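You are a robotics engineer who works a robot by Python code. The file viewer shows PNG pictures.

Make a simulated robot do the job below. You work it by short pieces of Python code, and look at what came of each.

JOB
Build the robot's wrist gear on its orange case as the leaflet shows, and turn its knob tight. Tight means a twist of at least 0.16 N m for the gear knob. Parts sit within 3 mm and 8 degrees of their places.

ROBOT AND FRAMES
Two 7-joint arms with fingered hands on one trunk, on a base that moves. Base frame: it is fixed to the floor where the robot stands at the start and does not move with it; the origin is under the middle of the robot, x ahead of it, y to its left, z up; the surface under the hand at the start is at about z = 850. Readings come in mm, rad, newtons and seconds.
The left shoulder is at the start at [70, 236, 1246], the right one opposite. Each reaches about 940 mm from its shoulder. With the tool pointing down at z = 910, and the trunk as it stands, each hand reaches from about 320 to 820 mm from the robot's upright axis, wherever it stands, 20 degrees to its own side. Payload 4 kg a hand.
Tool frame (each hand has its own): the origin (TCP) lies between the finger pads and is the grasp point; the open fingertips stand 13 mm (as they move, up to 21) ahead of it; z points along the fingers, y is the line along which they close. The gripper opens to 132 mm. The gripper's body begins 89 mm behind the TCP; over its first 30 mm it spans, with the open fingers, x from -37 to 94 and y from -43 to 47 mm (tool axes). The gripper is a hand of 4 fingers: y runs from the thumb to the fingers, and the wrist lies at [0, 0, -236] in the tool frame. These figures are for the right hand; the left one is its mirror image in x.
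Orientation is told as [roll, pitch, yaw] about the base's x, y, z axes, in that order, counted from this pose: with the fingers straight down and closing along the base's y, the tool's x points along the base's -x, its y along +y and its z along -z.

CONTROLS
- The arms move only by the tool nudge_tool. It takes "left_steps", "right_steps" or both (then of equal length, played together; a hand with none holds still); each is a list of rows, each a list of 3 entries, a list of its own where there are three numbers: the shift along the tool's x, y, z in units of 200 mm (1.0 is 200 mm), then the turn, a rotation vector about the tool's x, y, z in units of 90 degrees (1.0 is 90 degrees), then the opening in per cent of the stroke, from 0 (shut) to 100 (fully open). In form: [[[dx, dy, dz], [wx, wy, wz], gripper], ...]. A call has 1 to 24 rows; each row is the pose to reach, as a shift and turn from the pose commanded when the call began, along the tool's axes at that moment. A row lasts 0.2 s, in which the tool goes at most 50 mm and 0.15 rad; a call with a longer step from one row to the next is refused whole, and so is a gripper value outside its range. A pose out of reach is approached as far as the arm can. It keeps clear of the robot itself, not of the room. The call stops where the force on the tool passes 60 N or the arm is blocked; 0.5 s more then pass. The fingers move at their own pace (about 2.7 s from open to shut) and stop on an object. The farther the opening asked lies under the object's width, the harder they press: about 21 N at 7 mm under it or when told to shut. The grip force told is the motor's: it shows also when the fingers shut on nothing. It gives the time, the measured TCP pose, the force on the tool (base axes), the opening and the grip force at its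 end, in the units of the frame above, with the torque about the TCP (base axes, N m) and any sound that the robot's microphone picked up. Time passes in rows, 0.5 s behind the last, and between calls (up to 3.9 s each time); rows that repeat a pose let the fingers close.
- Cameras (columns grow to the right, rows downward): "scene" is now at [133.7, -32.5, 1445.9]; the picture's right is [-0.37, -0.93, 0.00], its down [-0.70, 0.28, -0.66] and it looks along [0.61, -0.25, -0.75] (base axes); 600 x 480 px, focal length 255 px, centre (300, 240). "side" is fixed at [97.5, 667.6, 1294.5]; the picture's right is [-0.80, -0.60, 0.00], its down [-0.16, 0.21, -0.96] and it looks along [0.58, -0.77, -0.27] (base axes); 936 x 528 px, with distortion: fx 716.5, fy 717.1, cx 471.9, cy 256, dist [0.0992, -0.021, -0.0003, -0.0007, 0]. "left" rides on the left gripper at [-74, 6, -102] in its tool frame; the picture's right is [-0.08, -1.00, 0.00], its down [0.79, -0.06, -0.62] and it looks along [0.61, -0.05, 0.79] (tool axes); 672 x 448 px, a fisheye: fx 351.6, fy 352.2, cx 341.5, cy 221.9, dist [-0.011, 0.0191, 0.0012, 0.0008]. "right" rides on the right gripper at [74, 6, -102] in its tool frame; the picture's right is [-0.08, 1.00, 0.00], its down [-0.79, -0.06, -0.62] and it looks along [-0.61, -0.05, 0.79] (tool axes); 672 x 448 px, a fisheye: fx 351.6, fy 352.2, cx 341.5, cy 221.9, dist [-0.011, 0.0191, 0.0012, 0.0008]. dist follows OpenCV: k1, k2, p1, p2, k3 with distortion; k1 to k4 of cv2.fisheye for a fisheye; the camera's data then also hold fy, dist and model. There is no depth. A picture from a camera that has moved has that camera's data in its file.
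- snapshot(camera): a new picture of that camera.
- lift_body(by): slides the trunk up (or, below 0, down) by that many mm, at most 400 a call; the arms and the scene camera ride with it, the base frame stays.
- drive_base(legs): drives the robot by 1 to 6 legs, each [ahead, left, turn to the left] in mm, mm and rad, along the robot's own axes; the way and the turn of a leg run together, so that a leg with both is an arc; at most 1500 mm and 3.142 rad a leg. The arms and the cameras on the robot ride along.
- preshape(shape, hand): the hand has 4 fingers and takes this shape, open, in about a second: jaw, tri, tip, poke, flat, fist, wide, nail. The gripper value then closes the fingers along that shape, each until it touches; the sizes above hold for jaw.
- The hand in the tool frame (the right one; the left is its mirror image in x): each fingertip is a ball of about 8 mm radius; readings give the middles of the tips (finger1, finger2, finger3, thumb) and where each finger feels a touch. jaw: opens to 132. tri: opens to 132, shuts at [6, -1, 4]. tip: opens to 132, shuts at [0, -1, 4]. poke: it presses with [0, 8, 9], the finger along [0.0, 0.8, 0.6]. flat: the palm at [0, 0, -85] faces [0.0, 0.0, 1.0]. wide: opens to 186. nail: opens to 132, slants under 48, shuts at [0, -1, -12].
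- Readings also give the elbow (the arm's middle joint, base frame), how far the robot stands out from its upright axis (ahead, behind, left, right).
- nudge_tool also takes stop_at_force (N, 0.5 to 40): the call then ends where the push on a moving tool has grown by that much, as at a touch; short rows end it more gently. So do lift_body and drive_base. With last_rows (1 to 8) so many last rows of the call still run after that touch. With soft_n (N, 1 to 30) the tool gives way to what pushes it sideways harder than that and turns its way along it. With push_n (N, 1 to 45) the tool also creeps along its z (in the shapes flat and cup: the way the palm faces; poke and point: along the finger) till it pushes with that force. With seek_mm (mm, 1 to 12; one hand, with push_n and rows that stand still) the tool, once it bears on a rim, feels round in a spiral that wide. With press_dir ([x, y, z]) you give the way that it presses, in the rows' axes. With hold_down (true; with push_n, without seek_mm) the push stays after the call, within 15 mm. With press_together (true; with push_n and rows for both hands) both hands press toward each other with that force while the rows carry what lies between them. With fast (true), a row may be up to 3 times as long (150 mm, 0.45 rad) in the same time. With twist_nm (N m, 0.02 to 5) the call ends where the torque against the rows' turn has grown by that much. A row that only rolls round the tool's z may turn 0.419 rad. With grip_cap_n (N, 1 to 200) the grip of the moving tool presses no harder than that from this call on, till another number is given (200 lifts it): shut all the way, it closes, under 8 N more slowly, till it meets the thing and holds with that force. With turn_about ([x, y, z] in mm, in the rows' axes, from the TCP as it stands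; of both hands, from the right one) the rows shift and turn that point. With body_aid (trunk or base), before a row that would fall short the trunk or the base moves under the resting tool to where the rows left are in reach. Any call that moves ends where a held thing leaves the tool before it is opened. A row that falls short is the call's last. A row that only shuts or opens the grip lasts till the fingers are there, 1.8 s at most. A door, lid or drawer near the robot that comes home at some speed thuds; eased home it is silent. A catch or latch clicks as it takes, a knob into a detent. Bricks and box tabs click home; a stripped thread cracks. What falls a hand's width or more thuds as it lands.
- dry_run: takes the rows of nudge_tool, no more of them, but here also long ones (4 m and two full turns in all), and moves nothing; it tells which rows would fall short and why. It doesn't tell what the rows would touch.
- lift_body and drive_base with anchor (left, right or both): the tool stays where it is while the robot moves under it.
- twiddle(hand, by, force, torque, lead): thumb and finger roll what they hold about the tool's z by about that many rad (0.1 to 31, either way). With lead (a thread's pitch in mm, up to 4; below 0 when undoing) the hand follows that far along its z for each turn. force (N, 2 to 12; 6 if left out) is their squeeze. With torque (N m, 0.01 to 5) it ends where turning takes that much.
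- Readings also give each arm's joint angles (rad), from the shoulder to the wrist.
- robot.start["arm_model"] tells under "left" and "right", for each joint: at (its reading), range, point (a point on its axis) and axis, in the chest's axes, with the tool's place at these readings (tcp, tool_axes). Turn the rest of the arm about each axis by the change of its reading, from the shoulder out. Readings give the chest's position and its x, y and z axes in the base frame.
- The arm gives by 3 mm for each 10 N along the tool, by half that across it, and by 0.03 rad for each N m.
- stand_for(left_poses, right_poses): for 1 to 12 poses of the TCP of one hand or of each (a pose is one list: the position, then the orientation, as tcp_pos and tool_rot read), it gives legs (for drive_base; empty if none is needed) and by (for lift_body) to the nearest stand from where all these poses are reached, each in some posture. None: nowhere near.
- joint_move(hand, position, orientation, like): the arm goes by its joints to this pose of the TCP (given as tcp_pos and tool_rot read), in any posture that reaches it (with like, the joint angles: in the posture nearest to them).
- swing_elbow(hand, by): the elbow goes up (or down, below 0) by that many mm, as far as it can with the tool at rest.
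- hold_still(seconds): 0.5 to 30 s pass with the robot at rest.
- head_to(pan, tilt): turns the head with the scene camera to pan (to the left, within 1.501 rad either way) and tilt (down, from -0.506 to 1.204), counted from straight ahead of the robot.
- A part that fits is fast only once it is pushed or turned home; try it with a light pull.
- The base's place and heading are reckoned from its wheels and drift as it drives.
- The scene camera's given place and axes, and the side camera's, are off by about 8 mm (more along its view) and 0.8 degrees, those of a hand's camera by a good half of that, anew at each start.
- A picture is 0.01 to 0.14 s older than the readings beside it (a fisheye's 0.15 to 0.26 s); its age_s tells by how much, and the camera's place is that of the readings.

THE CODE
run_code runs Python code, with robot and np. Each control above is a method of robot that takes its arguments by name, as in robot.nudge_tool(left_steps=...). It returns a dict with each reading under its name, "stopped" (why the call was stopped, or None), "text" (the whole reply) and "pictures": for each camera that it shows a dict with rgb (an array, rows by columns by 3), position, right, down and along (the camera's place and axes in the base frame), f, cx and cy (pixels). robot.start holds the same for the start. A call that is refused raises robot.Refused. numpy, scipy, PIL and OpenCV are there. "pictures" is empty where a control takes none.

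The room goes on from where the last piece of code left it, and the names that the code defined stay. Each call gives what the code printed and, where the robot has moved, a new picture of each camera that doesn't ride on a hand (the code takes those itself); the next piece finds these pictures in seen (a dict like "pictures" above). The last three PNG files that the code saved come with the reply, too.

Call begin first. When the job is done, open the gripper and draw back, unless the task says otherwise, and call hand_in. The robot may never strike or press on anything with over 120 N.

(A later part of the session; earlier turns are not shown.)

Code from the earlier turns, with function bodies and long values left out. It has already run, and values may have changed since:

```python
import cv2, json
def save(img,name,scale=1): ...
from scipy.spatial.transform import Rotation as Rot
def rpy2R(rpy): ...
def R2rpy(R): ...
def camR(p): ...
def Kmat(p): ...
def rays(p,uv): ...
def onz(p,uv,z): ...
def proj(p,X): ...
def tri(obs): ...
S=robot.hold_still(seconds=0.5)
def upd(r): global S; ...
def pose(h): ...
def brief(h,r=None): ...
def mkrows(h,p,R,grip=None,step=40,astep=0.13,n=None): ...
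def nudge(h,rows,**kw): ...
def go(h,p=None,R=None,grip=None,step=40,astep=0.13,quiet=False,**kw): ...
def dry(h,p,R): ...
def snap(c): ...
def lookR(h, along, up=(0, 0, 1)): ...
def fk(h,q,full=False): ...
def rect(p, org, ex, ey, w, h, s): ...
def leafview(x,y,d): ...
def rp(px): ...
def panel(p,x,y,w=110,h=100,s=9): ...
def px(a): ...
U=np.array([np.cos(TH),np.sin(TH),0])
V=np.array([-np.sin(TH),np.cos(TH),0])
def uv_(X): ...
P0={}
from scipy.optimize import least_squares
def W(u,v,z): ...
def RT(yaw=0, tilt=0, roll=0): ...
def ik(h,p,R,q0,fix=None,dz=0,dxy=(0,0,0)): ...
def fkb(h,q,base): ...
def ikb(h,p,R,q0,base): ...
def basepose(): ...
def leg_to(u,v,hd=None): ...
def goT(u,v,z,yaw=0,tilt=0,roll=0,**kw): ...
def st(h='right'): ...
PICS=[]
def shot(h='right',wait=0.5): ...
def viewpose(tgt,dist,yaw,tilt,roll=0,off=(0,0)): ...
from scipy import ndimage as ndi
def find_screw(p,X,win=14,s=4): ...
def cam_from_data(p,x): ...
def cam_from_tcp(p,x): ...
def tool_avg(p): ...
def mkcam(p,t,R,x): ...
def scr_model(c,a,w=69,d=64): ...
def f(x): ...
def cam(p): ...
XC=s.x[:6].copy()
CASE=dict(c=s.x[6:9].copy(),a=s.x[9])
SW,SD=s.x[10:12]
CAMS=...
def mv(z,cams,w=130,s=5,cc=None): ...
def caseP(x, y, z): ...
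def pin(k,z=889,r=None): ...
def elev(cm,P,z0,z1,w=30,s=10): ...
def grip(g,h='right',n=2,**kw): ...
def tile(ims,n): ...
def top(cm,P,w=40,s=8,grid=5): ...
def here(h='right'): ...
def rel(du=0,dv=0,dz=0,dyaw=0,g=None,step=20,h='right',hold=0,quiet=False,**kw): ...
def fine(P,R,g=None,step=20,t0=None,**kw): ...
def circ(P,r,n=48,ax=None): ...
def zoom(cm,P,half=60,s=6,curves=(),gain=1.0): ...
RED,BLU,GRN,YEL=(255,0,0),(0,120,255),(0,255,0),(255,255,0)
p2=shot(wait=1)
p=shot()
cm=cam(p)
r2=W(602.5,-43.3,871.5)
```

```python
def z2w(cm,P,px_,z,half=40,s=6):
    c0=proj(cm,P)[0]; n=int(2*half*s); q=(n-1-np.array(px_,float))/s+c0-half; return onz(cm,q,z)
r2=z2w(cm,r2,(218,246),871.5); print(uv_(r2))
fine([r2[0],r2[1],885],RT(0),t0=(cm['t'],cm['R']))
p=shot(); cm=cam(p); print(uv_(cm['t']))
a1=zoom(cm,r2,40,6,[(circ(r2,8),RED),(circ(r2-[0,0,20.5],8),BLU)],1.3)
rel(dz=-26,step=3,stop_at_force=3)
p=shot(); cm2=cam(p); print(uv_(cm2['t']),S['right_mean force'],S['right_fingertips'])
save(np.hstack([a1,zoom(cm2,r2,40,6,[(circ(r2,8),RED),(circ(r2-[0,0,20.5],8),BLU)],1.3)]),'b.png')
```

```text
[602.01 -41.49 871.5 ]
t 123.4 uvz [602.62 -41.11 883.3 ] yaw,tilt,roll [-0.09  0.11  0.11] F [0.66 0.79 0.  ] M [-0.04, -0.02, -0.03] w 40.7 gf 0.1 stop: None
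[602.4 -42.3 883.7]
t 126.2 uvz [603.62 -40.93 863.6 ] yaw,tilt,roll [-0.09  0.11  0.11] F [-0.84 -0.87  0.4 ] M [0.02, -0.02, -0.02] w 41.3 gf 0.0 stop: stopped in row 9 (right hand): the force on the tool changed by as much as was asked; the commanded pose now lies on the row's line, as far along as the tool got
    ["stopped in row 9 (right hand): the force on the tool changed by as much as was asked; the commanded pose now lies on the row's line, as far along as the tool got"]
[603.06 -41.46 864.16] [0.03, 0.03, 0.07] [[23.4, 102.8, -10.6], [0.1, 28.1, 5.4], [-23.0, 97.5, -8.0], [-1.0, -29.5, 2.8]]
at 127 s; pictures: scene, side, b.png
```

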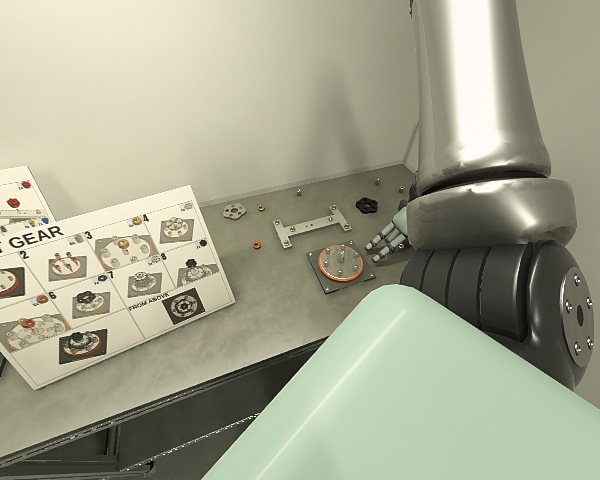

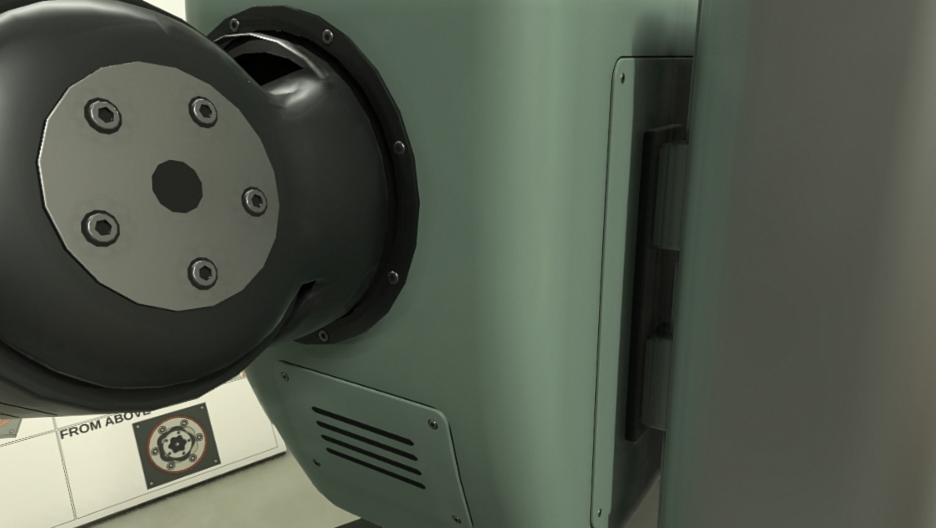

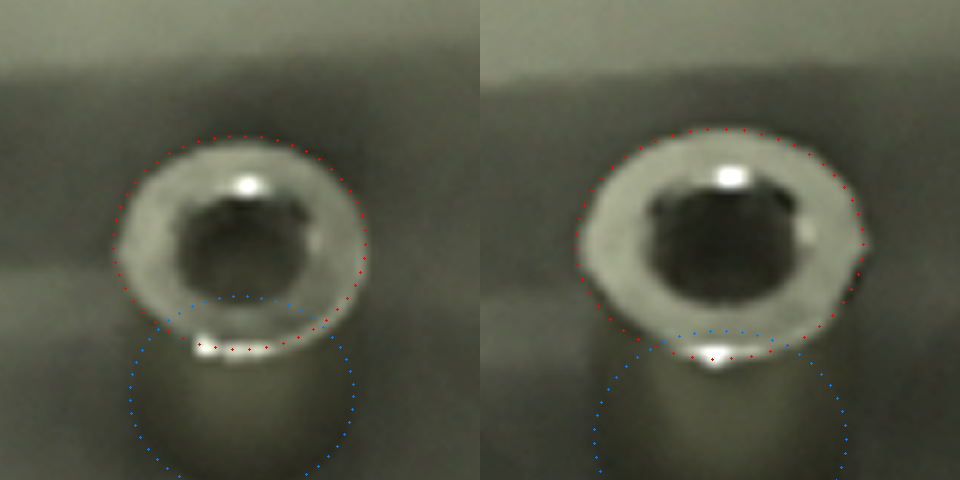

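```python
ZT=850.4
rel(du=-1,dv=0.6,dz=3)
grip(0,grip_cap_n=10); st()
p=shot(); cm=cam(p); print(uv_(cm['t']),S['right_fingertips'])
def cyl(P,r,h): return [(circ(P,r),RED),(circ(np.array(P)-[0,0,h],r),BLU)]
a1=zoom(cm,r2-[0,0,8],55,4.5,cyl(r2,8,21),1.3)
hl=cm['R'].T@(r2-cm['t']); print('held top in tool',hl)
rel(dz=30,step=8)
p=shot(); cm2=cam(p); q=cm2['t']+cm2['R']@hl
save(np.hstack([a1,zoom(cm2,q-[0,0,8],55,4.5,cyl(q,8,21),1.3)]),'b.png')
```

```text
t 127.2 uvz [599.96 -41.18 868.1 ] yaw,tilt,roll [-0.09  0.11  0.11] F [-0.45  0.04  0.6 ] M [-0.02, 0.0, 0.02] w 41.3 gf 0.1 stop: None
t 129.7 uvz [599.95 -40.87 867.9 ] yaw,tilt,roll [-0.09  0.11  0.11] F [ 0.65 -0.28  0.4 ] M [-0.02, 0.01, -0.01] w 12.9 gf 4.7 stop: None
    ['right_touch: [-, [-1.9, 7.1, 5.6], -, [-2.5, -8.0, 3.1]]']
[600.9  -41.22 867.58] [[23.0, 84.9, -0.3], [-0.2, 12.9, 4.2], [-23.2, 87.6, -1.6], [1.0, -16.3, 3.1]]
held top in tool [-1.11 -0.26 -3.92]
t 131.8 uvz [602.96 -40.33 898.  ] yaw,tilt,roll [-0.09  0.11  0.11] F [-0.38 -0.68 -0.7 ] M [0.01, 0.0, 0.01] w 12.8 gf 4.2 stop: None
    ['right_touch: [-, [-2.2, 6.1, 6.2], -, [-2.2, -8.0, 2.5]]']
at 132 s; pictures: scene, side, b.png
```

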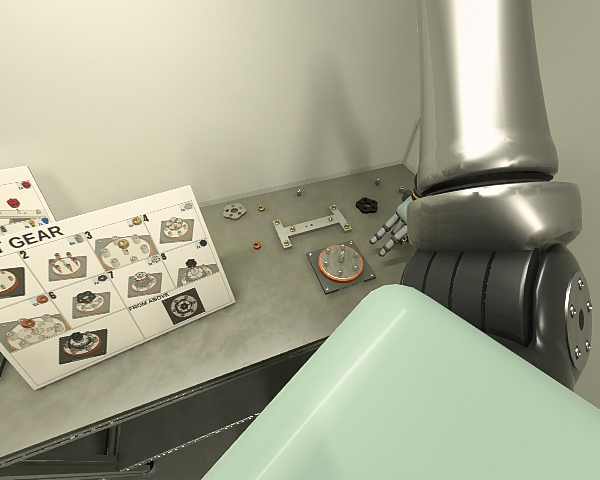

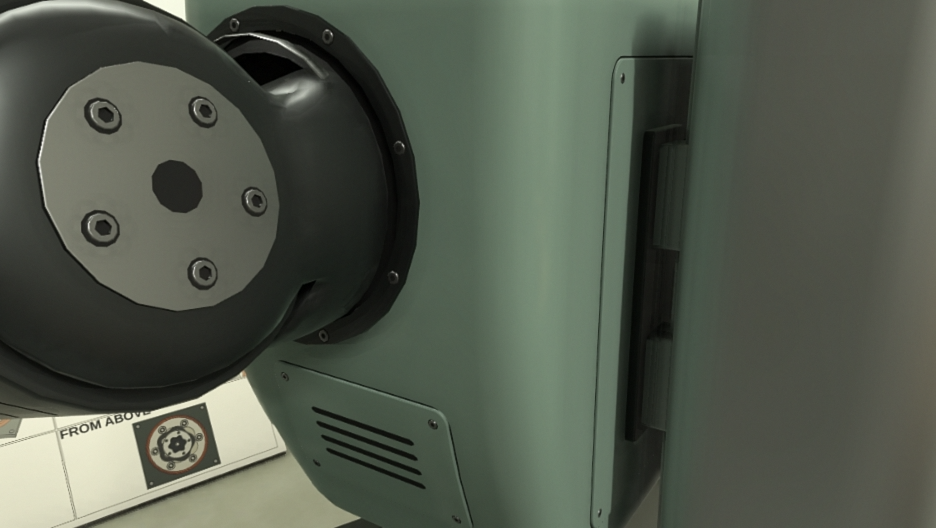

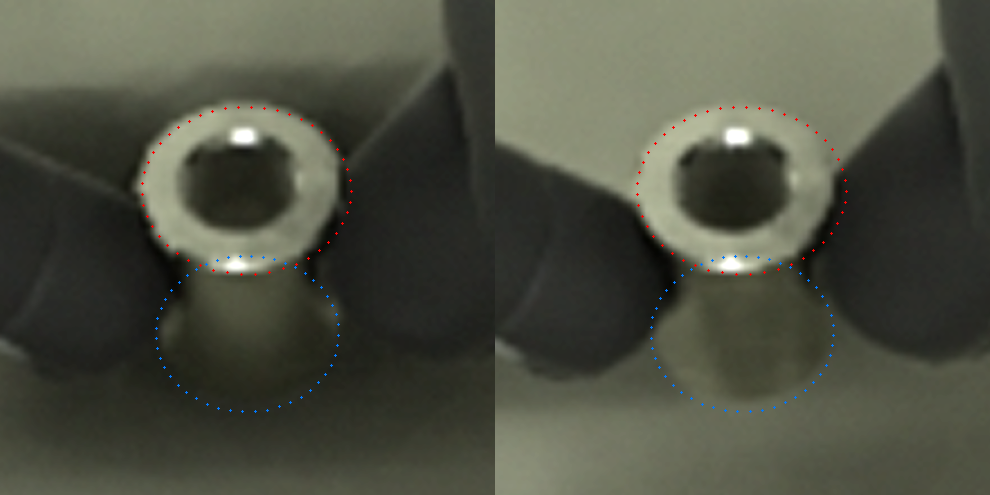

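```python
hl=hl+np.array([-0.3,0.6,0])
def orange(p):
    im=p['rgb'].astype(np.float32); return (im[...,0]-im[...,1])/(im[...,0]+im[...,1]+30)
def samp(img,uv): return ndi.map_coordinates(img,[uv[...,1],uv[...,0]],order=1,mode='constant',cval=np.nan)
def ring_sil(cm,c,par):
    # silhouette points of the orange case: per angle, top or bottom circle
    rt,zt,rb,zb=par; a=np.radians(np.arange(0,360,3.)); e=np.cos(a)[:,None]*U+np.sin(a)[:,None]*V
    vw=np.array([c[0],c[1],0])+e*rt-np.array([cm['position'][0],cm['position'][1],0]); far=(vw*e).sum(1)
    P=np.where((far>0)[:,None],np.array([c[0],c[1],zt])+e*rt,np.array([c[0],c[1],zb])+e*rb)
    return P,e,far
def ring_edges(cm,c,par,rng=4):
    P,e,far=ring_sil(cm,c,par); O=orange(cm); g=cm['rgb'].astype(np.float32); D=g[...,0]-g[...,1]
    ts=np.arange(-rng,rng+0.01,0.2); out=[]
    for i in range(len(P)):
        uv=proj(cm,P[i]+ts[:,None]*e[i]); o=samp(O,uv); d=samp(D,uv)
        if np.isnan(o).any() or np.nanmax(o)<0.13: continue
        j=np.argmax(d); 
        if j>len(ts)-8: continue
        lo=d[-4:].mean(); 
        if abs(lo+6)>9 or samp(g[...,1],uv[-1:])[0]<38: continue
        th=(d[j]+lo)/2; k=j+np.argmax(d[j:]<th)
        if k<=j: continue
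        fr=(d[k-1]-th)/(d[k-1]-d[k]); out.append((i,uv[k-1]+fr*(uv[k]-uv[k-1])))
    return out
def ring_res(cm,c,par,ed):
    P,e,far=ring_sil(cm,c,par); idx=[i for i,_ in ed]; uv=np.array([u for _,u in ed]); d=rays(cm,uv); o=cm['position']
    Q=o+d*((P[idx,2]-o[2])/d[:,2])[:,None]
    return np.hypot(*(Q[:,:2]-c[:2]).T)-np.hypot(*(P[idx,:2]-c[:2]).T)
RPAR=np.array([61,871,62,858.5])
for it in range(2):
    EDS=[ring_edges(cm_,CASE['c'],RPAR) for cm_ in CAMS]
    s=least_squares(lambda x:np.concatenate([ring_res(cm_,CASE['c']+np.r_[x[4:6],0],x[:4],ed) for cm_,ed in zip(CAMS,EDS)]),np.r_[RPAR,0,0],loss='soft_l1',f_scale=0.4); RPAR=s.x[:4]
    print(s.x,np.std(s.fun),len(s.fun))
def locate(p,rng=4,verbose=True,usescr=True):
    # camera pose corrected so that the case lies where CASE says
    cm=cam(p); t0,R=cm['t'],cm['R']; x=np.zeros(6); Xs=scr_model(CASE['c'],CASE['a'],SW,SD)
    mk=lambda x:mkcam(p,t0+x[:3],Rot.from_rotvec(x[3:]).as_matrix()@R,XC)
    for it in range(2):
        cm=mk(x); ed=ring_edges(cm,CASE['c'],RPAR,rng if it==0 else 2.6); sc=[]
        for k in range(4):
            q=proj(cm,Xs[k])[0]
            if not usescr or not(12<q[0]<660 and 12<q[1]<436): continue
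            uv,val,Q=find_screw(cm,Xs[k],win=9)
            if val>20 and np.linalg.norm(Q-Xs[k])<(rng if it==0 else 1.2): sc.append((k,uv))
        def f(x):
            c_=mk(x); r=[x/np.r_[.7,.7,.5,.0015,.0015,.0015]]
            if len(ed)>3: r.append(ring_res(c_,CASE['c'],RPAR,ed)/0.6)
            r+=[(proj(c_,Xs[k])[0]-uv)/0.4 for k,uv in sc]
            return np.concatenate(r)
        s=least_squares(f,x,loss='soft_l1',x_scale=np.r_[1,1,1,.003,.003,.003]); x=s.x
    cm=mk(x)
    if verbose: print('locate: ring pts',len(ed),'screws',[k for k,_ in sc],'shift',uv_(x[:3]),'rot',np.degrees(x[3:]),'rms',round(float(np.sqrt(np.mean(s.fun[6:]**2))),2) if len(s.fun)>6 else None)
    return cm
rel(dz=50,quiet=True)
def over(P,R,hl): return np.array(P)-R@hl
go('right',over(pin(5,965),RT(30),hl),RT(30),quiet=True)
fine(over(pin(5,892.5+5+20),RT(30),hl),RT(30))
p=shot(); cm=locate(p); q=cm['t']+cm['R']@hl; print('offset to pin',uv_(pin(5,892.5)-q))
def pinc(k): return [(circ(pin(k,892.5),2.6,24),GRN),(circ(pin(k,872.5),3.8,24),GRN)]
save(p['rgb'],'a.png')
save(zoom(cm,q-[0,0,20],75,5,cyl(q,8,20)+pinc(5)+[(circ(caseP(0,0,RPAR[3]),RPAR[2],200),YEL)],1.2),'b.png')
```

```text
[ 61.44 871.31  61.42 865.12  -0.01  -0.14] 0.23858267116750334 1701
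[ 61.45 871.31  61.62 868.2    0.    -0.14] 0.23827457052990758 1709
t 136.7 uvz [570.34 125.17 914.1 ] yaw,tilt,roll [29.87 -0.06  0.11] F [0.   0.54 0.  ] M [0.02, -0.04, -0.01] w 12.8 gf 4.7 stop: None
    ['right_touch: [-, [-2.2, 6.6, 5.0], -, [-2.4, -7.5, 3.1]]']
locate: ring pts 49 screws [0, 1, 2] shift [0.1  0.57 0.14] rot [0.04 0.03 0.02] rms 0.56
offset to pin [ -2.61   1.15 -24.8 ]
at 137 s; pictures: scene, side, a.png, b.png
```

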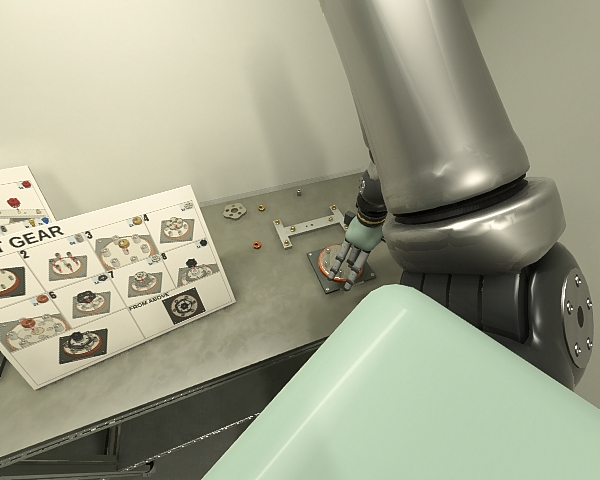

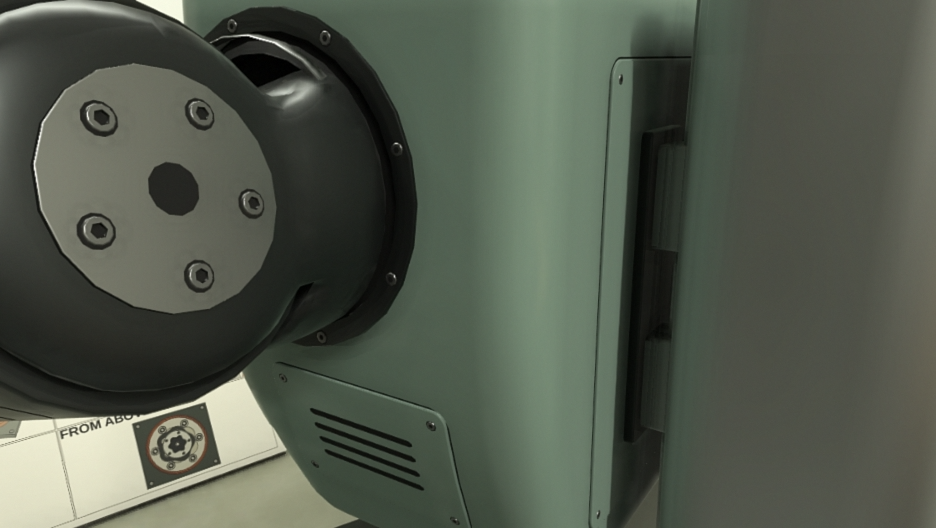

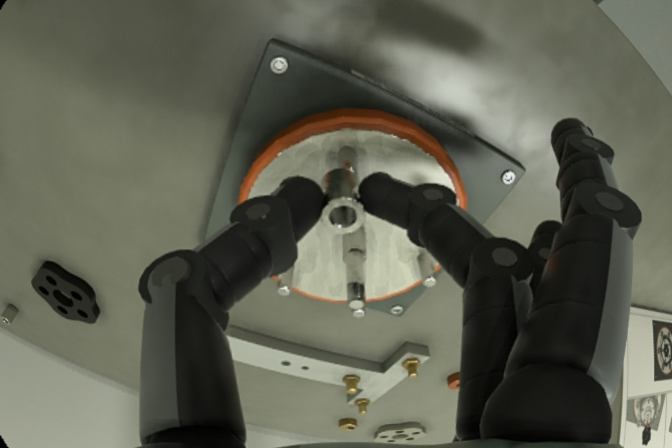

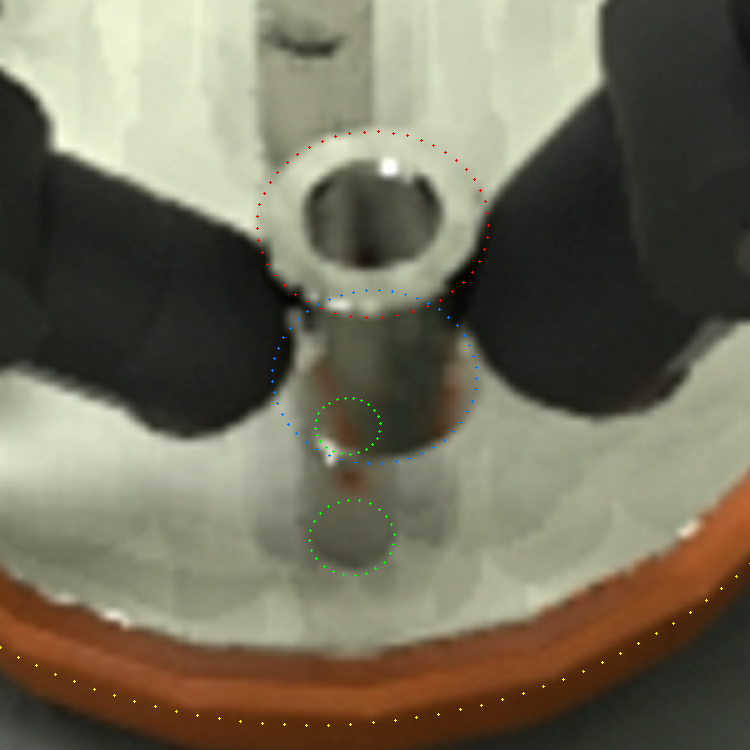

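```python
RPAR=np.array([61.45,871.3,61.45,858.5])
_re=ring_edges
def ring_edges(cm,c,par,rng=4):
    far=ring_sil(cm,c,par)[2]; return [(i,uv) for i,uv in _re(cm,c,par,rng) if far[i]>-3]
hl=hl+np.array([-0.3,0,0])
def servo(target,hl,tol=0.3,maxit=4,dz=False):
    for it in range(maxit+1):
        p=shot(); cm=locate(p,verbose=(it==0)); q=cm['t']+cm['R']@hl; e=uv_(np.array(target)-q); print('  err',e)
        if (np.hypot(e[0],e[1])<tol and (not dz or abs(e[2])<0.7)) or it==maxit: break
        rel(e[0],e[1],e[2] if dz else 0,quiet=True)
    return cm,q
cm,q=servo(pin(5,892.5+22.5),hl,dz=True)
save(zoom(cm,q-[0,0,20],75,4,cyl(q,8,20)+pinc(5),1.2),'b.png')
```

```text
locate: ring pts 38 screws [0, 1, 2] shift [0.07 0.58 0.06] rot [0.03 0.03 0.01] rms 0.59
  err [-2.84  0.98 -2.22]
  err [ 0.81  0.   -0.05]
  err [ 0.11 -0.7  -0.54]
  err [-0.1  0.5  0. ]
  err [-0.1   0.52 -0.04]
at 142 s; pictures: scene, side, b.png
```

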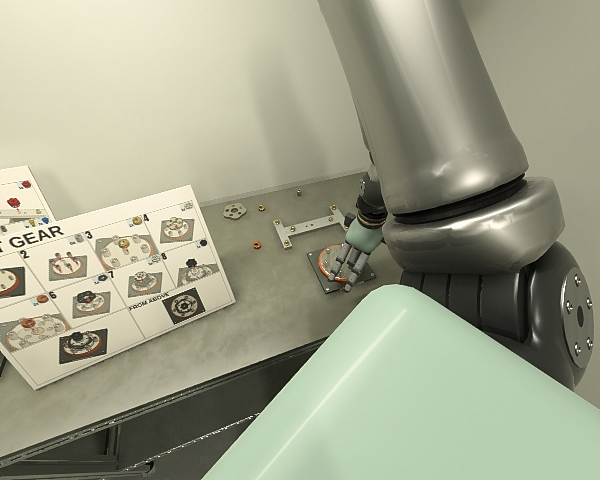

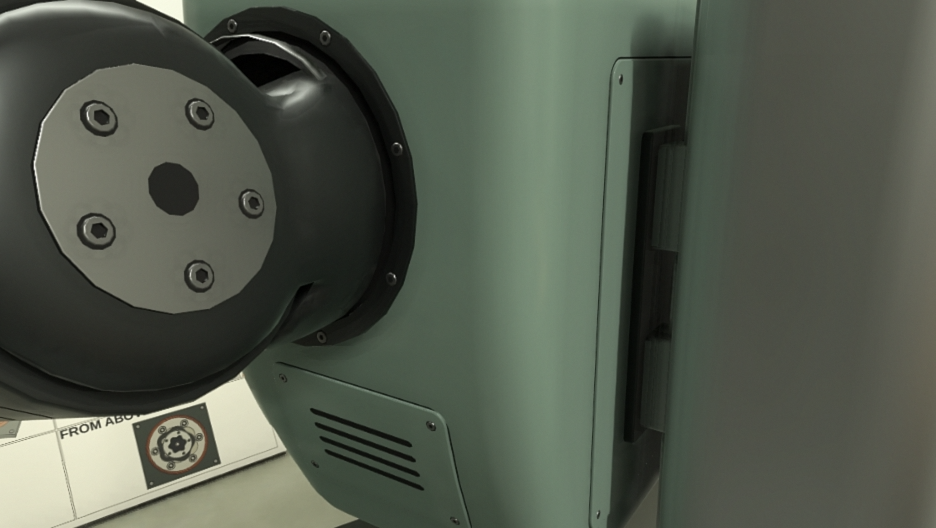

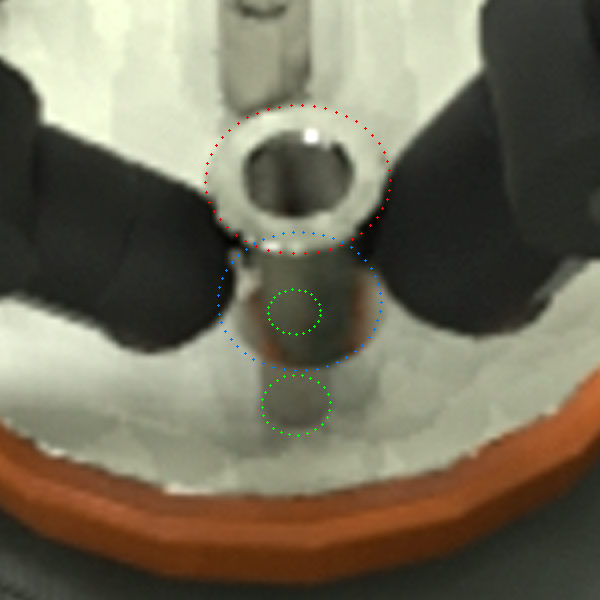

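```python
def check(target,hl,wait=0.5):
    p=shot(wait=wait); cm=locate(p,verbose=False); q=cm['t']+cm['R']@hl; print('  err',uv_(np.array(target)-q),'meanF',uv_(np.array(S['right_mean force'])) if 'right_mean force' in S else None); return cm,q
rel(dz=-8,step=1.5,stop_at_force=4)
cm,q=check(pin(5,892.5),hl)
save(zoom(cm,q-[0,0,15],60,4,cyl(q,8,20)+pinc(5),1.2),'b.png')
```

```text
t 143.2 uvz [568.6  126.32 905.2 ] yaw,tilt,roll [29.87 -0.06  0.11] F [-0.41  0.49  1.  ] M [0.0, 0.04, 0.02] w 12.9 gf 4.7 stop: None
    ['right_touch: [-, [-1.9, 8.2, 5.0], -, [-2.8, -7.4, 2.7]]']
  err [ -0.52  -0.35 -15.72] meanF [-0.72  0.75 -0.2 ]
at 144 s; pictures: scene, side, b.png
```

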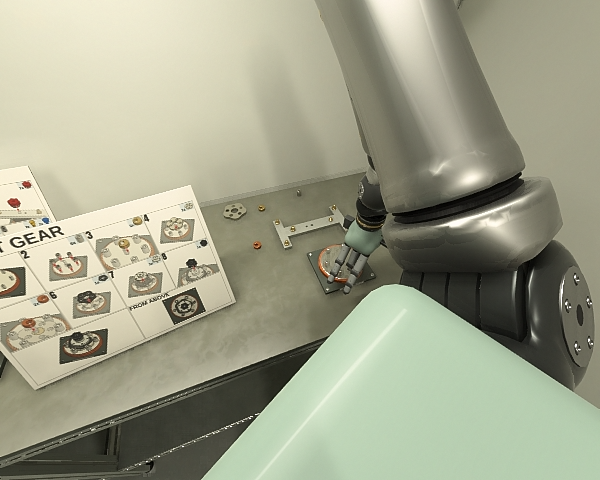

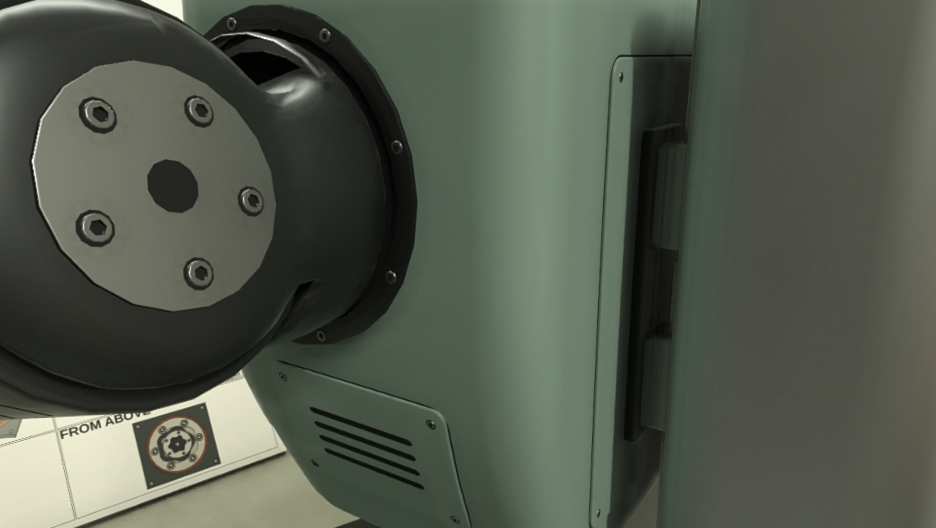

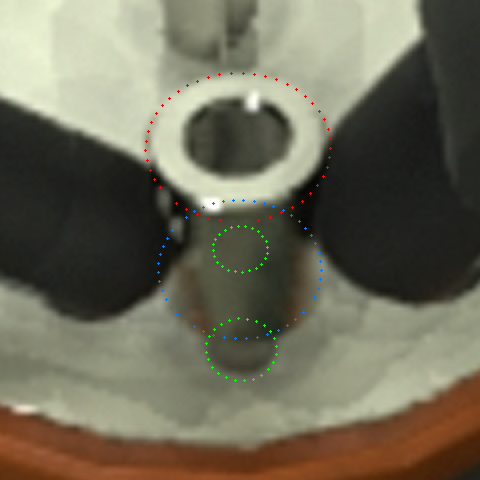

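```python
rel(du=-0.7,dv=-0.2,dz=-3,step=1.5,stop_at_force=4)
rel(dz=-15,step=1.5,stop_at_force=4)
cm,q=check(pin(5,892.5),hl)
save(zoom(cm,q-[0,0,10],60,4,cyl(q,8,20)+pinc(5),1.2),'b.png')
```

```text
t 144.7 uvz [567.77 127.07 900.7 ] yaw,tilt,roll [29.87 -0.06  0.11] F [-0.48  0.13  0.  ] M [0.0, 0.04, 0.0] w 12.9 gf 4.1 stop: None
    ['right_touch: [-, [-2.1, 6.4, 5.4], -, [-3.1, -7.5, 3.2]]']
t 147.3 uvz [567.84 125.8  890.4 ] yaw,tilt,roll [29.87 -0.06  0.11] F [-1.58  0.46  1.7 ] M [-0.02, 0.0, 0.0] w 12.6 gf 7.5 stop: stopped in row 11 (right hand): the force on the tool changed by as much as was asked; the commanded pose now lies on the row's line, as far along as the tool got
    ['right_touch: [-, [-2.4, 8.0, 4.0], -, [-1.8, -7.8, 3.1]]', "stopped in row 11 (right hand): the force on the tool changed by as much as was asked; the commanded pose now lies on the row's line, as far along as the tool got"]
  err [ 0.02  0.33 -1.71] meanF [-2.11  0.95  0.54]
at 148 s; pictures: scene, side, b.png
```

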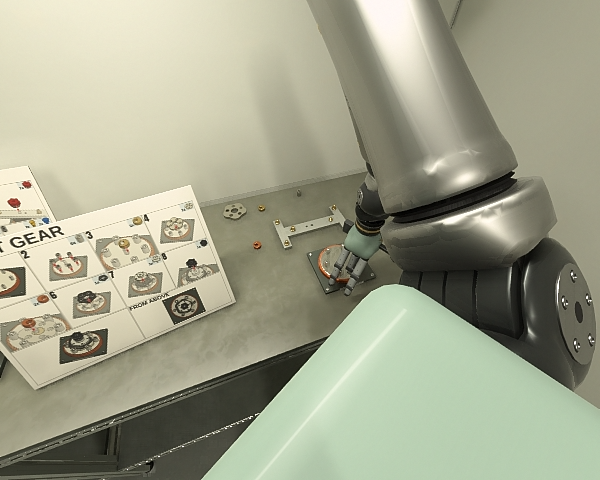

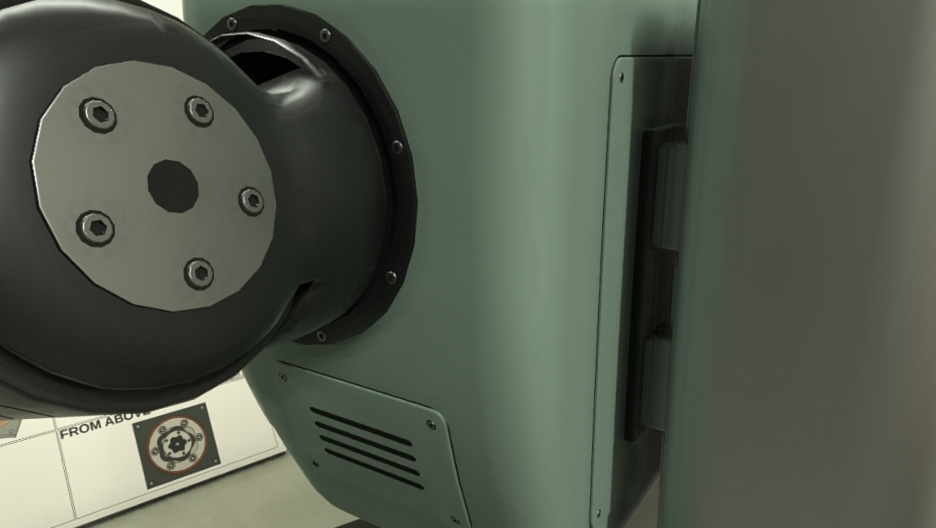

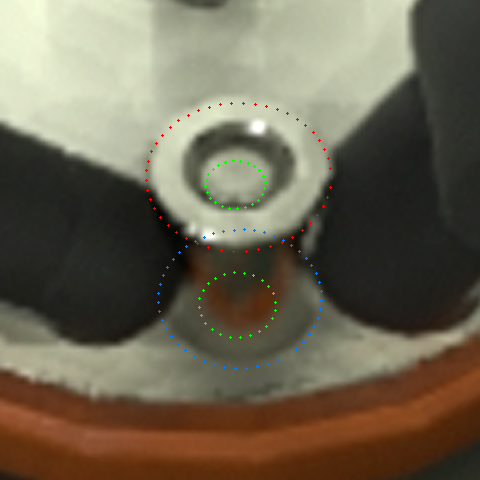

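```python
grip(24); st()
rel(dz=25,step=8,quiet=True)
cm,q=check(pin(5,892.5),hl)
a1=zoom(cm,pin(5,885),55,4,cyl(pin(5,892.5),8,20),1.2)
rel(dz=50)
save(a1,'b.png')
print(S['right_fingertips'])
for k in ('r3','r4','r5','r1'): print(k,uv_(P0[k]))
# earlier views of the far rollers
for nm,ob in [('r5',[(CAMS[0],(364.5,397.5)),(CAMS[3],(13/0.8,515/0.8-448)),(CAMS[13],(42/0.7,498/0.7-448))]),('r1',[(CAMS[3],(436/0.8,393/0.8-448)),(CAMS[5],(1417/0.8-1344,593/0.8-448)),(CAMS[15],(1341/0.7-1344,334/0.7-448))])]:
    print(nm,uv_(tri(ob)))
print(uv_(onz(cam(PICS[26]),(269,393),871)),uv_(onz(CAMS[0],(92,346),871)))
```

```text
t 149.7 uvz [568.45 125.61 890.1 ] yaw,tilt,roll [29.87 -0.06  0.11] F [ 0.13 -0.06  0.5 ] M [-0.01, -0.01, 0.01] w 32.2 gf 0.2 stop: None
  err [ -0.16   0.08 -26.16] meanF [-0.16 -0.3   0.42]
t 152.6 uvz [565.93 126.56 965.1 ] yaw,tilt,roll [29.87 -0.    0.  ] F [ 1.45 -0.4   0.6 ] M [0.0, 0.01, -0.02] w 32.2 gf 0.1 stop: None
[[22.9, 101.6, -11.7], [-0.4, 23.7, 4.2], [-23.0, 97.9, -7.9], [0.5, -24.4, 4.4]]
r3 [ 845.84 -208.63  860.  ]
r4 [ 917.01 -149.97  860.  ]
r5 [959.42 158.34 860.  ]
r1 [475.58  80.67 860.  ]
r5 [937.34 150.69 867.61]
r1 [471.77  79.15 870.35]
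[703.43 193.9  871.  ] [ 831.57 -202.    871.  ]
at 153 s; pictures: scene, side, b.png
```

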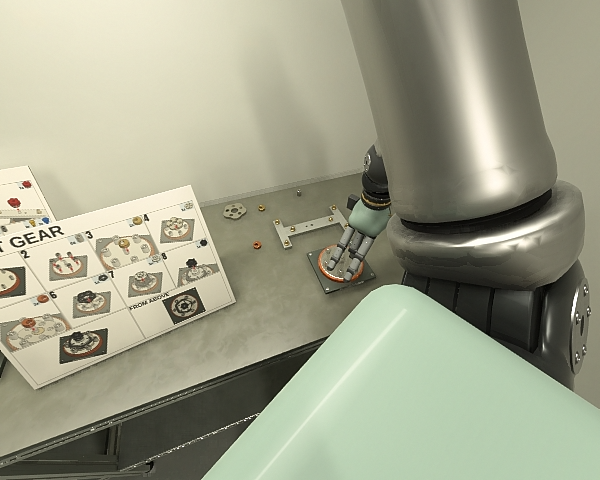

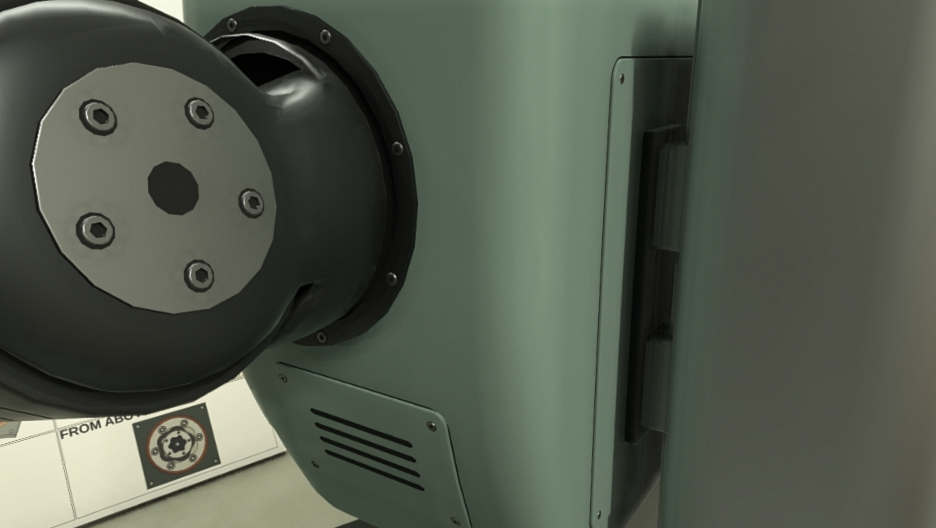

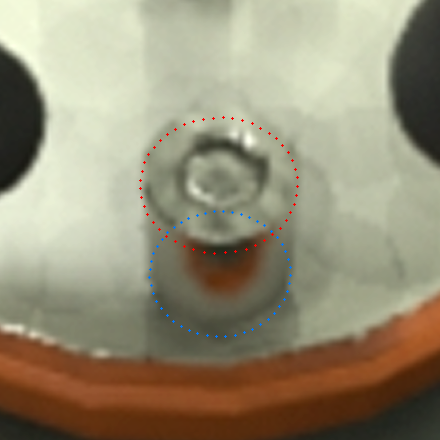

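```python
def base_now():
    (u,v),hd=basepose(); return (u,v,hd,S['chest position'][2])
def tryik(u,v,z,yaw,tilt=0,roll=0,base=None,h='right'):
    b=base or base_now(); qq,e=ikb(h,W(u,v,z),RT(yaw,tilt,roll),np.array(S[h+'_joint angles']),b); pts=fkb(h,qq,b)[2]
    print((u,v,z,yaw,tilt,roll),qq,round(e,1),'elbow',uv_(pts[3]).round(),'j5',uv_(pts[4]).round())
b=base_now(); print(b)
for dz in (0,100,200):
    tryik(472,79,866,0,base=b[:3]+(b[3]+dz,)); tryik(472,79,950,0,base=b[:3]+(b[3]+dz,))
for t in (0,15,30):
    tryik(832,-202,866,-30,t); tryik(905,-147,866,-30,t); tryik(940,151,866,0,t)
```

```text
(np.float64(124.45819161981575), np.float64(397.2745254087219), np.float64(26.321473353935772), 1246.2)
(472, 79, 866, 0, 0, 0) [ 1.5   0.1   1.85  2.51  1.47 -0.24  0.99] 1.8 elbow [ 627.  310. 1214.] j5 [ 492.   65. 1178.]
(472, 79, 950, 0, 0, 0) [1.7  0.11 1.57 2.51 1.47 0.2  0.98] 15.1 elbow [ 627.  307. 1291.] j5 [ 498.   58. 1261.]
(472, 79, 866, 0, 0, 0) [ 2.68  1.19  2.33  2.34 -0.28 -0.4   0.84] 0.0 elbow [ 499.  -48. 1436.] j5 [ 495.   59. 1175.]
(472, 79, 950, 0, 0, 0) [ 1.97  0.35  2.15  2.51  0.82 -0.28  0.97] 0.0 elbow [ 624.  223. 1455.] j5 [ 490.   67. 1262.]
(472, 79, 866, 0, 0, 0) [ 2.74  1.58  2.34  2.07 -0.42 -0.47  0.65] 0.0 elbow [ 455.  -88. 1415.] j5 [ 494.   51. 1172.]
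(472, 79, 950, 0, 0, 0) [ 2.7   1.26  2.33  2.3  -0.31 -0.41  0.81] 0.0 elbow [ 492.  -59. 1515.] j5 [ 495.   57. 1258.]
(832, -202, 866, -30, 0, 0) [1.7  1.06 2.57 0.55 0.73 0.87 2.09] 8.1 elbow [ 571.    9. 1241.] j5 [ 755. -184. 1150.]
(905, -147, 866, -30, 0, 0) [1.59 0.94 2.57 0.45 0.76 0.79 2.3 ] 18.4 elbow [ 593.   44. 1225.] j5 [ 808. -123. 1149.]
(940, 151, 866, 0, 0, 0) [1.58 0.52 2.5  0.45 1.05 0.82 2.41] 0.0 elbow [ 638.  179. 1227.] j5 [ 902.  108. 1156.]
(832, -202, 866, -30, 15, 0) [1.75 0.86 2.15 0.89 0.87 0.32 2.19] 0.0 elbow [ 601.   58. 1267.] j5 [ 738. -164. 1161.]
(905, -147, 866, -30, 15, 0) [1.55 0.86 2.22 0.49 0.97 0.41 2.55] 0.0 elbow [ 602.   59. 1224.] j5 [ 809. -121. 1159.]
(940, 151, 866, 0, 15, 0) [1.75 0.21 2.22 1.13 0.85 0.22 2.14] 0.0 elbow [ 633.  280. 1288.] j5 [ 845.  142. 1165.]
(832, -202, 866, -30, 30, 0) [ 1.82  0.72  2.14  1.27  0.67 -0.09  2.02] 0.0 elbow [ 617.  100. 1291.] j5 [ 702. -124. 1142.]
(905, -147, 866, -30, 30, 0) [1.75 0.63 2.22 1.13 0.59 0.02 2.19] 0.0 elbow [ 629.  134. 1278.] j5 [ 767.  -69. 1138.]
(940, 151, 866, 0, 30, 0) [ 1.76  0.08  2.22  1.43  0.7  -0.19  2.05] 0.0 elbow [ 622.  322. 1295.] j5 [ 795.  158. 1144.]
at 153 s; pictures: none, as the robot has not moved
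```

```python
ZV=851.2; HR=21.0; ZR=ZV+HR
def hover(P,yaw,tilt,dz=55,g=30,half=45,s=5,r=8,h=21):
    global LAST
    R=RT(yaw,tilt); go('right',np.array(P)+[0,0,dz],R,grip=g,quiet=True); st()
    p=shot(); cm=cam(p); LAST=(cm,np.array(P),half,s,R)
    z_=zoom(cm,P,half,s,cyl(P,r,h),1.3); im=cv2.resize(p['rgb'],(int(672*z_.shape[0]/448),z_.shape[0]))[::-1,::-1]
    save(np.hstack([z_,im]),'a.png'); return cm
def pick_px(px_,z=None):
    cm,P,half,s,R=LAST; Q=z2w(cm,P,px_,P[2] if z is None else z,half,s); print('part at',uv_(Q)); return Q
goT(760,150,985,0,5)
cm=hover(W(940,151,ZR),0,10,dz=60)
```

```text
t 154.2 uvz [763.11 150.43 985.1 ] yaw,tilt,roll [ 0.25  4.87 -0.11] F [ 0.39 -0.17  0.3 ] M [0.03, 0.0, 0.0] w 32.2 gf 0.0 stop: None
t 156.4 uvz [938.97 154.14 930.7 ] yaw,tilt,roll [ 0.08  9.97 -0.06] F [ 0.26 -0.11  0.  ] M [0.02, -0.01, 0.03] w 38.2 gf 0.1 stop: None
at 157 s; pictures: scene, side, a.png
```

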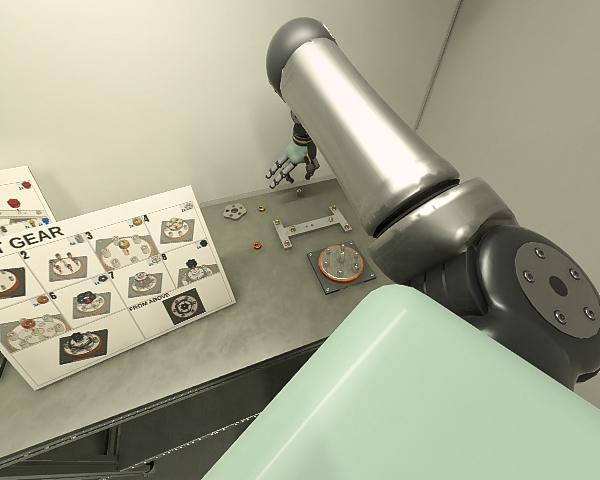

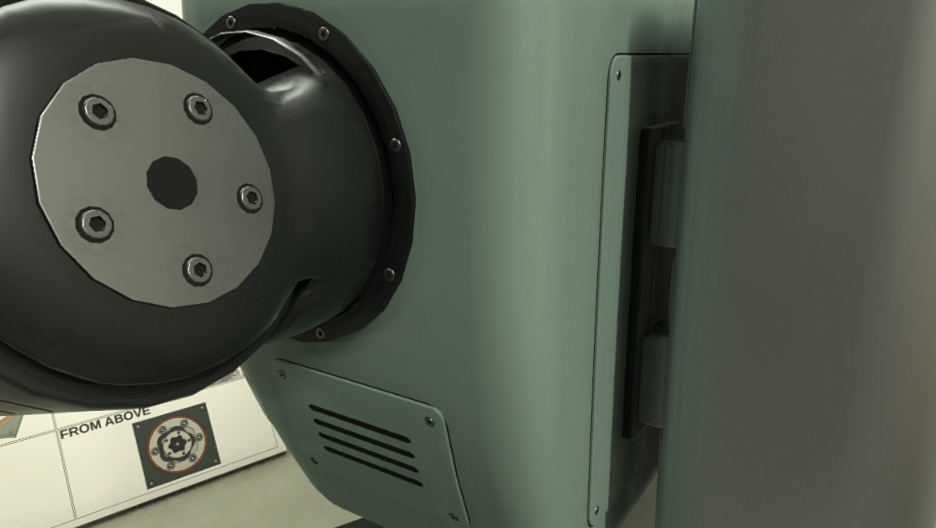

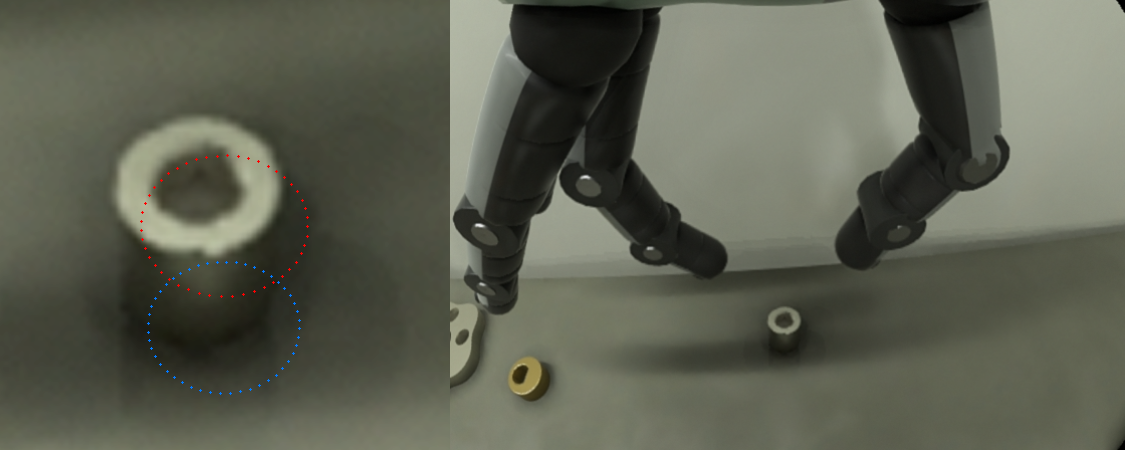

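```python
def fit_circ(cm,P,items,rng=3,s=6,ax=None,chan=None):
    # items: (dx,dy,r,weight) circles in the plane through P; returns shifted P
    e1,e2=(U,V) if ax is None else ax
    w=2*(max(np.hypot(a,b)+r for a,b,r,_ in items)+rng+3); im=rect(cm,P,e1,e2,w,w,s).astype(np.float32)
    g=np.log(im.mean(2)+15) if chan is None else chan(im); g=ndi.gaussian_filter(g,s*0.3); gy,gx=np.gradient(g*s)
    a=np.linspace(0,2*np.pi,72,endpoint=False); ca,sa=np.cos(a),np.sin(a)
    def score(d):
        t=0
        for dx,dy,r,wt in items:
            x=(w/2+d[...,0,None]+dx+r*ca)*s-0.5; y=(w/2+d[...,1,None]+dy+r*sa)*s-0.5
            v=ndi.map_coordinates(gx,[y,x],order=1)*ca+ndi.map_coordinates(gy,[y,x],order=1)*sa
            t=t+wt*np.minimum(np.abs(v),0.35).mean(-1)
        return t
    gs=np.arange(-rng,rng+.01,0.25); D=np.stack(np.meshgrid(gs,gs),-1); sc=score(D); d=D.reshape(-1,2)[np.argmax(sc)]
    gs=np.arange(-.3,.31,0.05); D=d+np.stack(np.meshgrid(gs,gs),-1); sc=score(D); d=D.reshape(-1,2)[np.argmax(sc)]
    return np.array(P)+d[0]*e1+d[1]*e2, sc.max()
ROL=[(0,0,7.9,1),(0,0,4.6,1)]
PINCH=np.array([-0.7,-0.7,4.3])
def approach_roller(Q,R,gz=11.5):
    global LAST
    g=np.array([Q[0],Q[1],ZV+gz])
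    fine(g-R@PINCH+[0,0,22],R)
    cm=cam(shot()); Q,sc=fit_circ(cm,Q,ROL,4); print('roller',uv_(Q),round(sc,2)); g=np.array([Q[0],Q[1],ZV+gz])
    if sc<0.2: print('UNSURE'); save(zoom(cm,Q,60,4,cyl(Q,8,21),1.3),'a.png'); return Q,None
    fine(g-R@PINCH,R,t0=(cm['t'],cm['R']),step=6,stop_at_force=5)
    for it in range(2):
        cm=cam(shot()); Q,sc=fit_circ(cm,Q,ROL,3); e=uv_(np.array([Q[0],Q[1],ZV+gz])-cm['t']-cm['R']@PINCH); print('roller',uv_(Q),round(sc,2),'err',e)
        if np.hypot(e[0],e[1])<0.7 and abs(e[2])<1.2 or it==1: break
        rel(*e,quiet=True)
    return Q,cm
def grasp_roller(Q,cm0):
    a0=zoom(cm0,Q-[0,0,8],50,4,cyl(Q,8,21),1.3)
    grip(0,grip_cap_n=10); st()
    cm=cam(shot()); zrel=(Q[2]-(cm['t'][2]+cm0['t'][2])/2); Q1=Q.copy(); Q1[2]=cm['t'][2]+zrel
    Q1,sc=fit_circ(cm,Q1,ROL,3); hl=cm['R'].T@(Q1-cm['t'])
    a1=zoom(cm,Q1-[0,0,8],50,4,cyl(Q1,8,21),1.3)
    rel(dz=30,step=8,quiet=True); cm=cam(shot()); q,sc2=fit_circ(cm,cm['t']+cm['R']@hl,ROL,2); hl2=cm['R'].T@(q-cm['t']); print('held',hl,hl2,round(sc,2),round(sc2,2))
    save(np.hstack([a0,a1,zoom(cm,q-[0,0,8],50,4,cyl(q,8,21),1.3)]),'a.png'); return hl2
Q=pick_px((198,184)); R_=RT(0,10)
Q,cm=approach_roller(Q,R_)
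if cm is not None: hl=grasp_roller(Q,cm)
```

```text
part at [944.82 153.1  872.2 ]
t 158.5 uvz [942.93 152.25 888.9 ] yaw,tilt,roll [ 0.08  9.97 -0.06] F [ 0.44 -0.58  0.3 ] M [-0.01, 0.02, 0.0] w 38.2 gf 0.1 stop: None
roller [943.87 152.9  872.2 ] 0.69
t 160.3 uvz [941.99 152.74 866.9 ] yaw,tilt,roll [ 0.08  9.97 -0.06] F [ 0.38  0.68 -0.4 ] M [-0.01, -0.03, 0.02] w 38.2 gf 0.1 stop: None
roller [943.57 153.15 872.2 ] 0.69 err [-0.49  0.72 -0.38]
roller [943.22 153.1  872.2 ] 0.69 err [ 1.14 -0.05 -1.44]
t 163.8 uvz [940.03 153.37 868.6 ] yaw,tilt,roll [ 0.08  9.97 -0.06] F [-0.61  0.19 -0.2 ] M [0.03, 0.0, -0.02] w 11.2 gf 9.3 stop: None
    ['right_touch: [-, [-2.2, 5.3, 4.8], -, [-2.2, -8.5, 3.8]]']
held [-5.25 -1.12 -3.13] [-5.45 -1.27 -3.1 ] 0.69 0.52
at 166 s; pictures: scene, side, a.png
```

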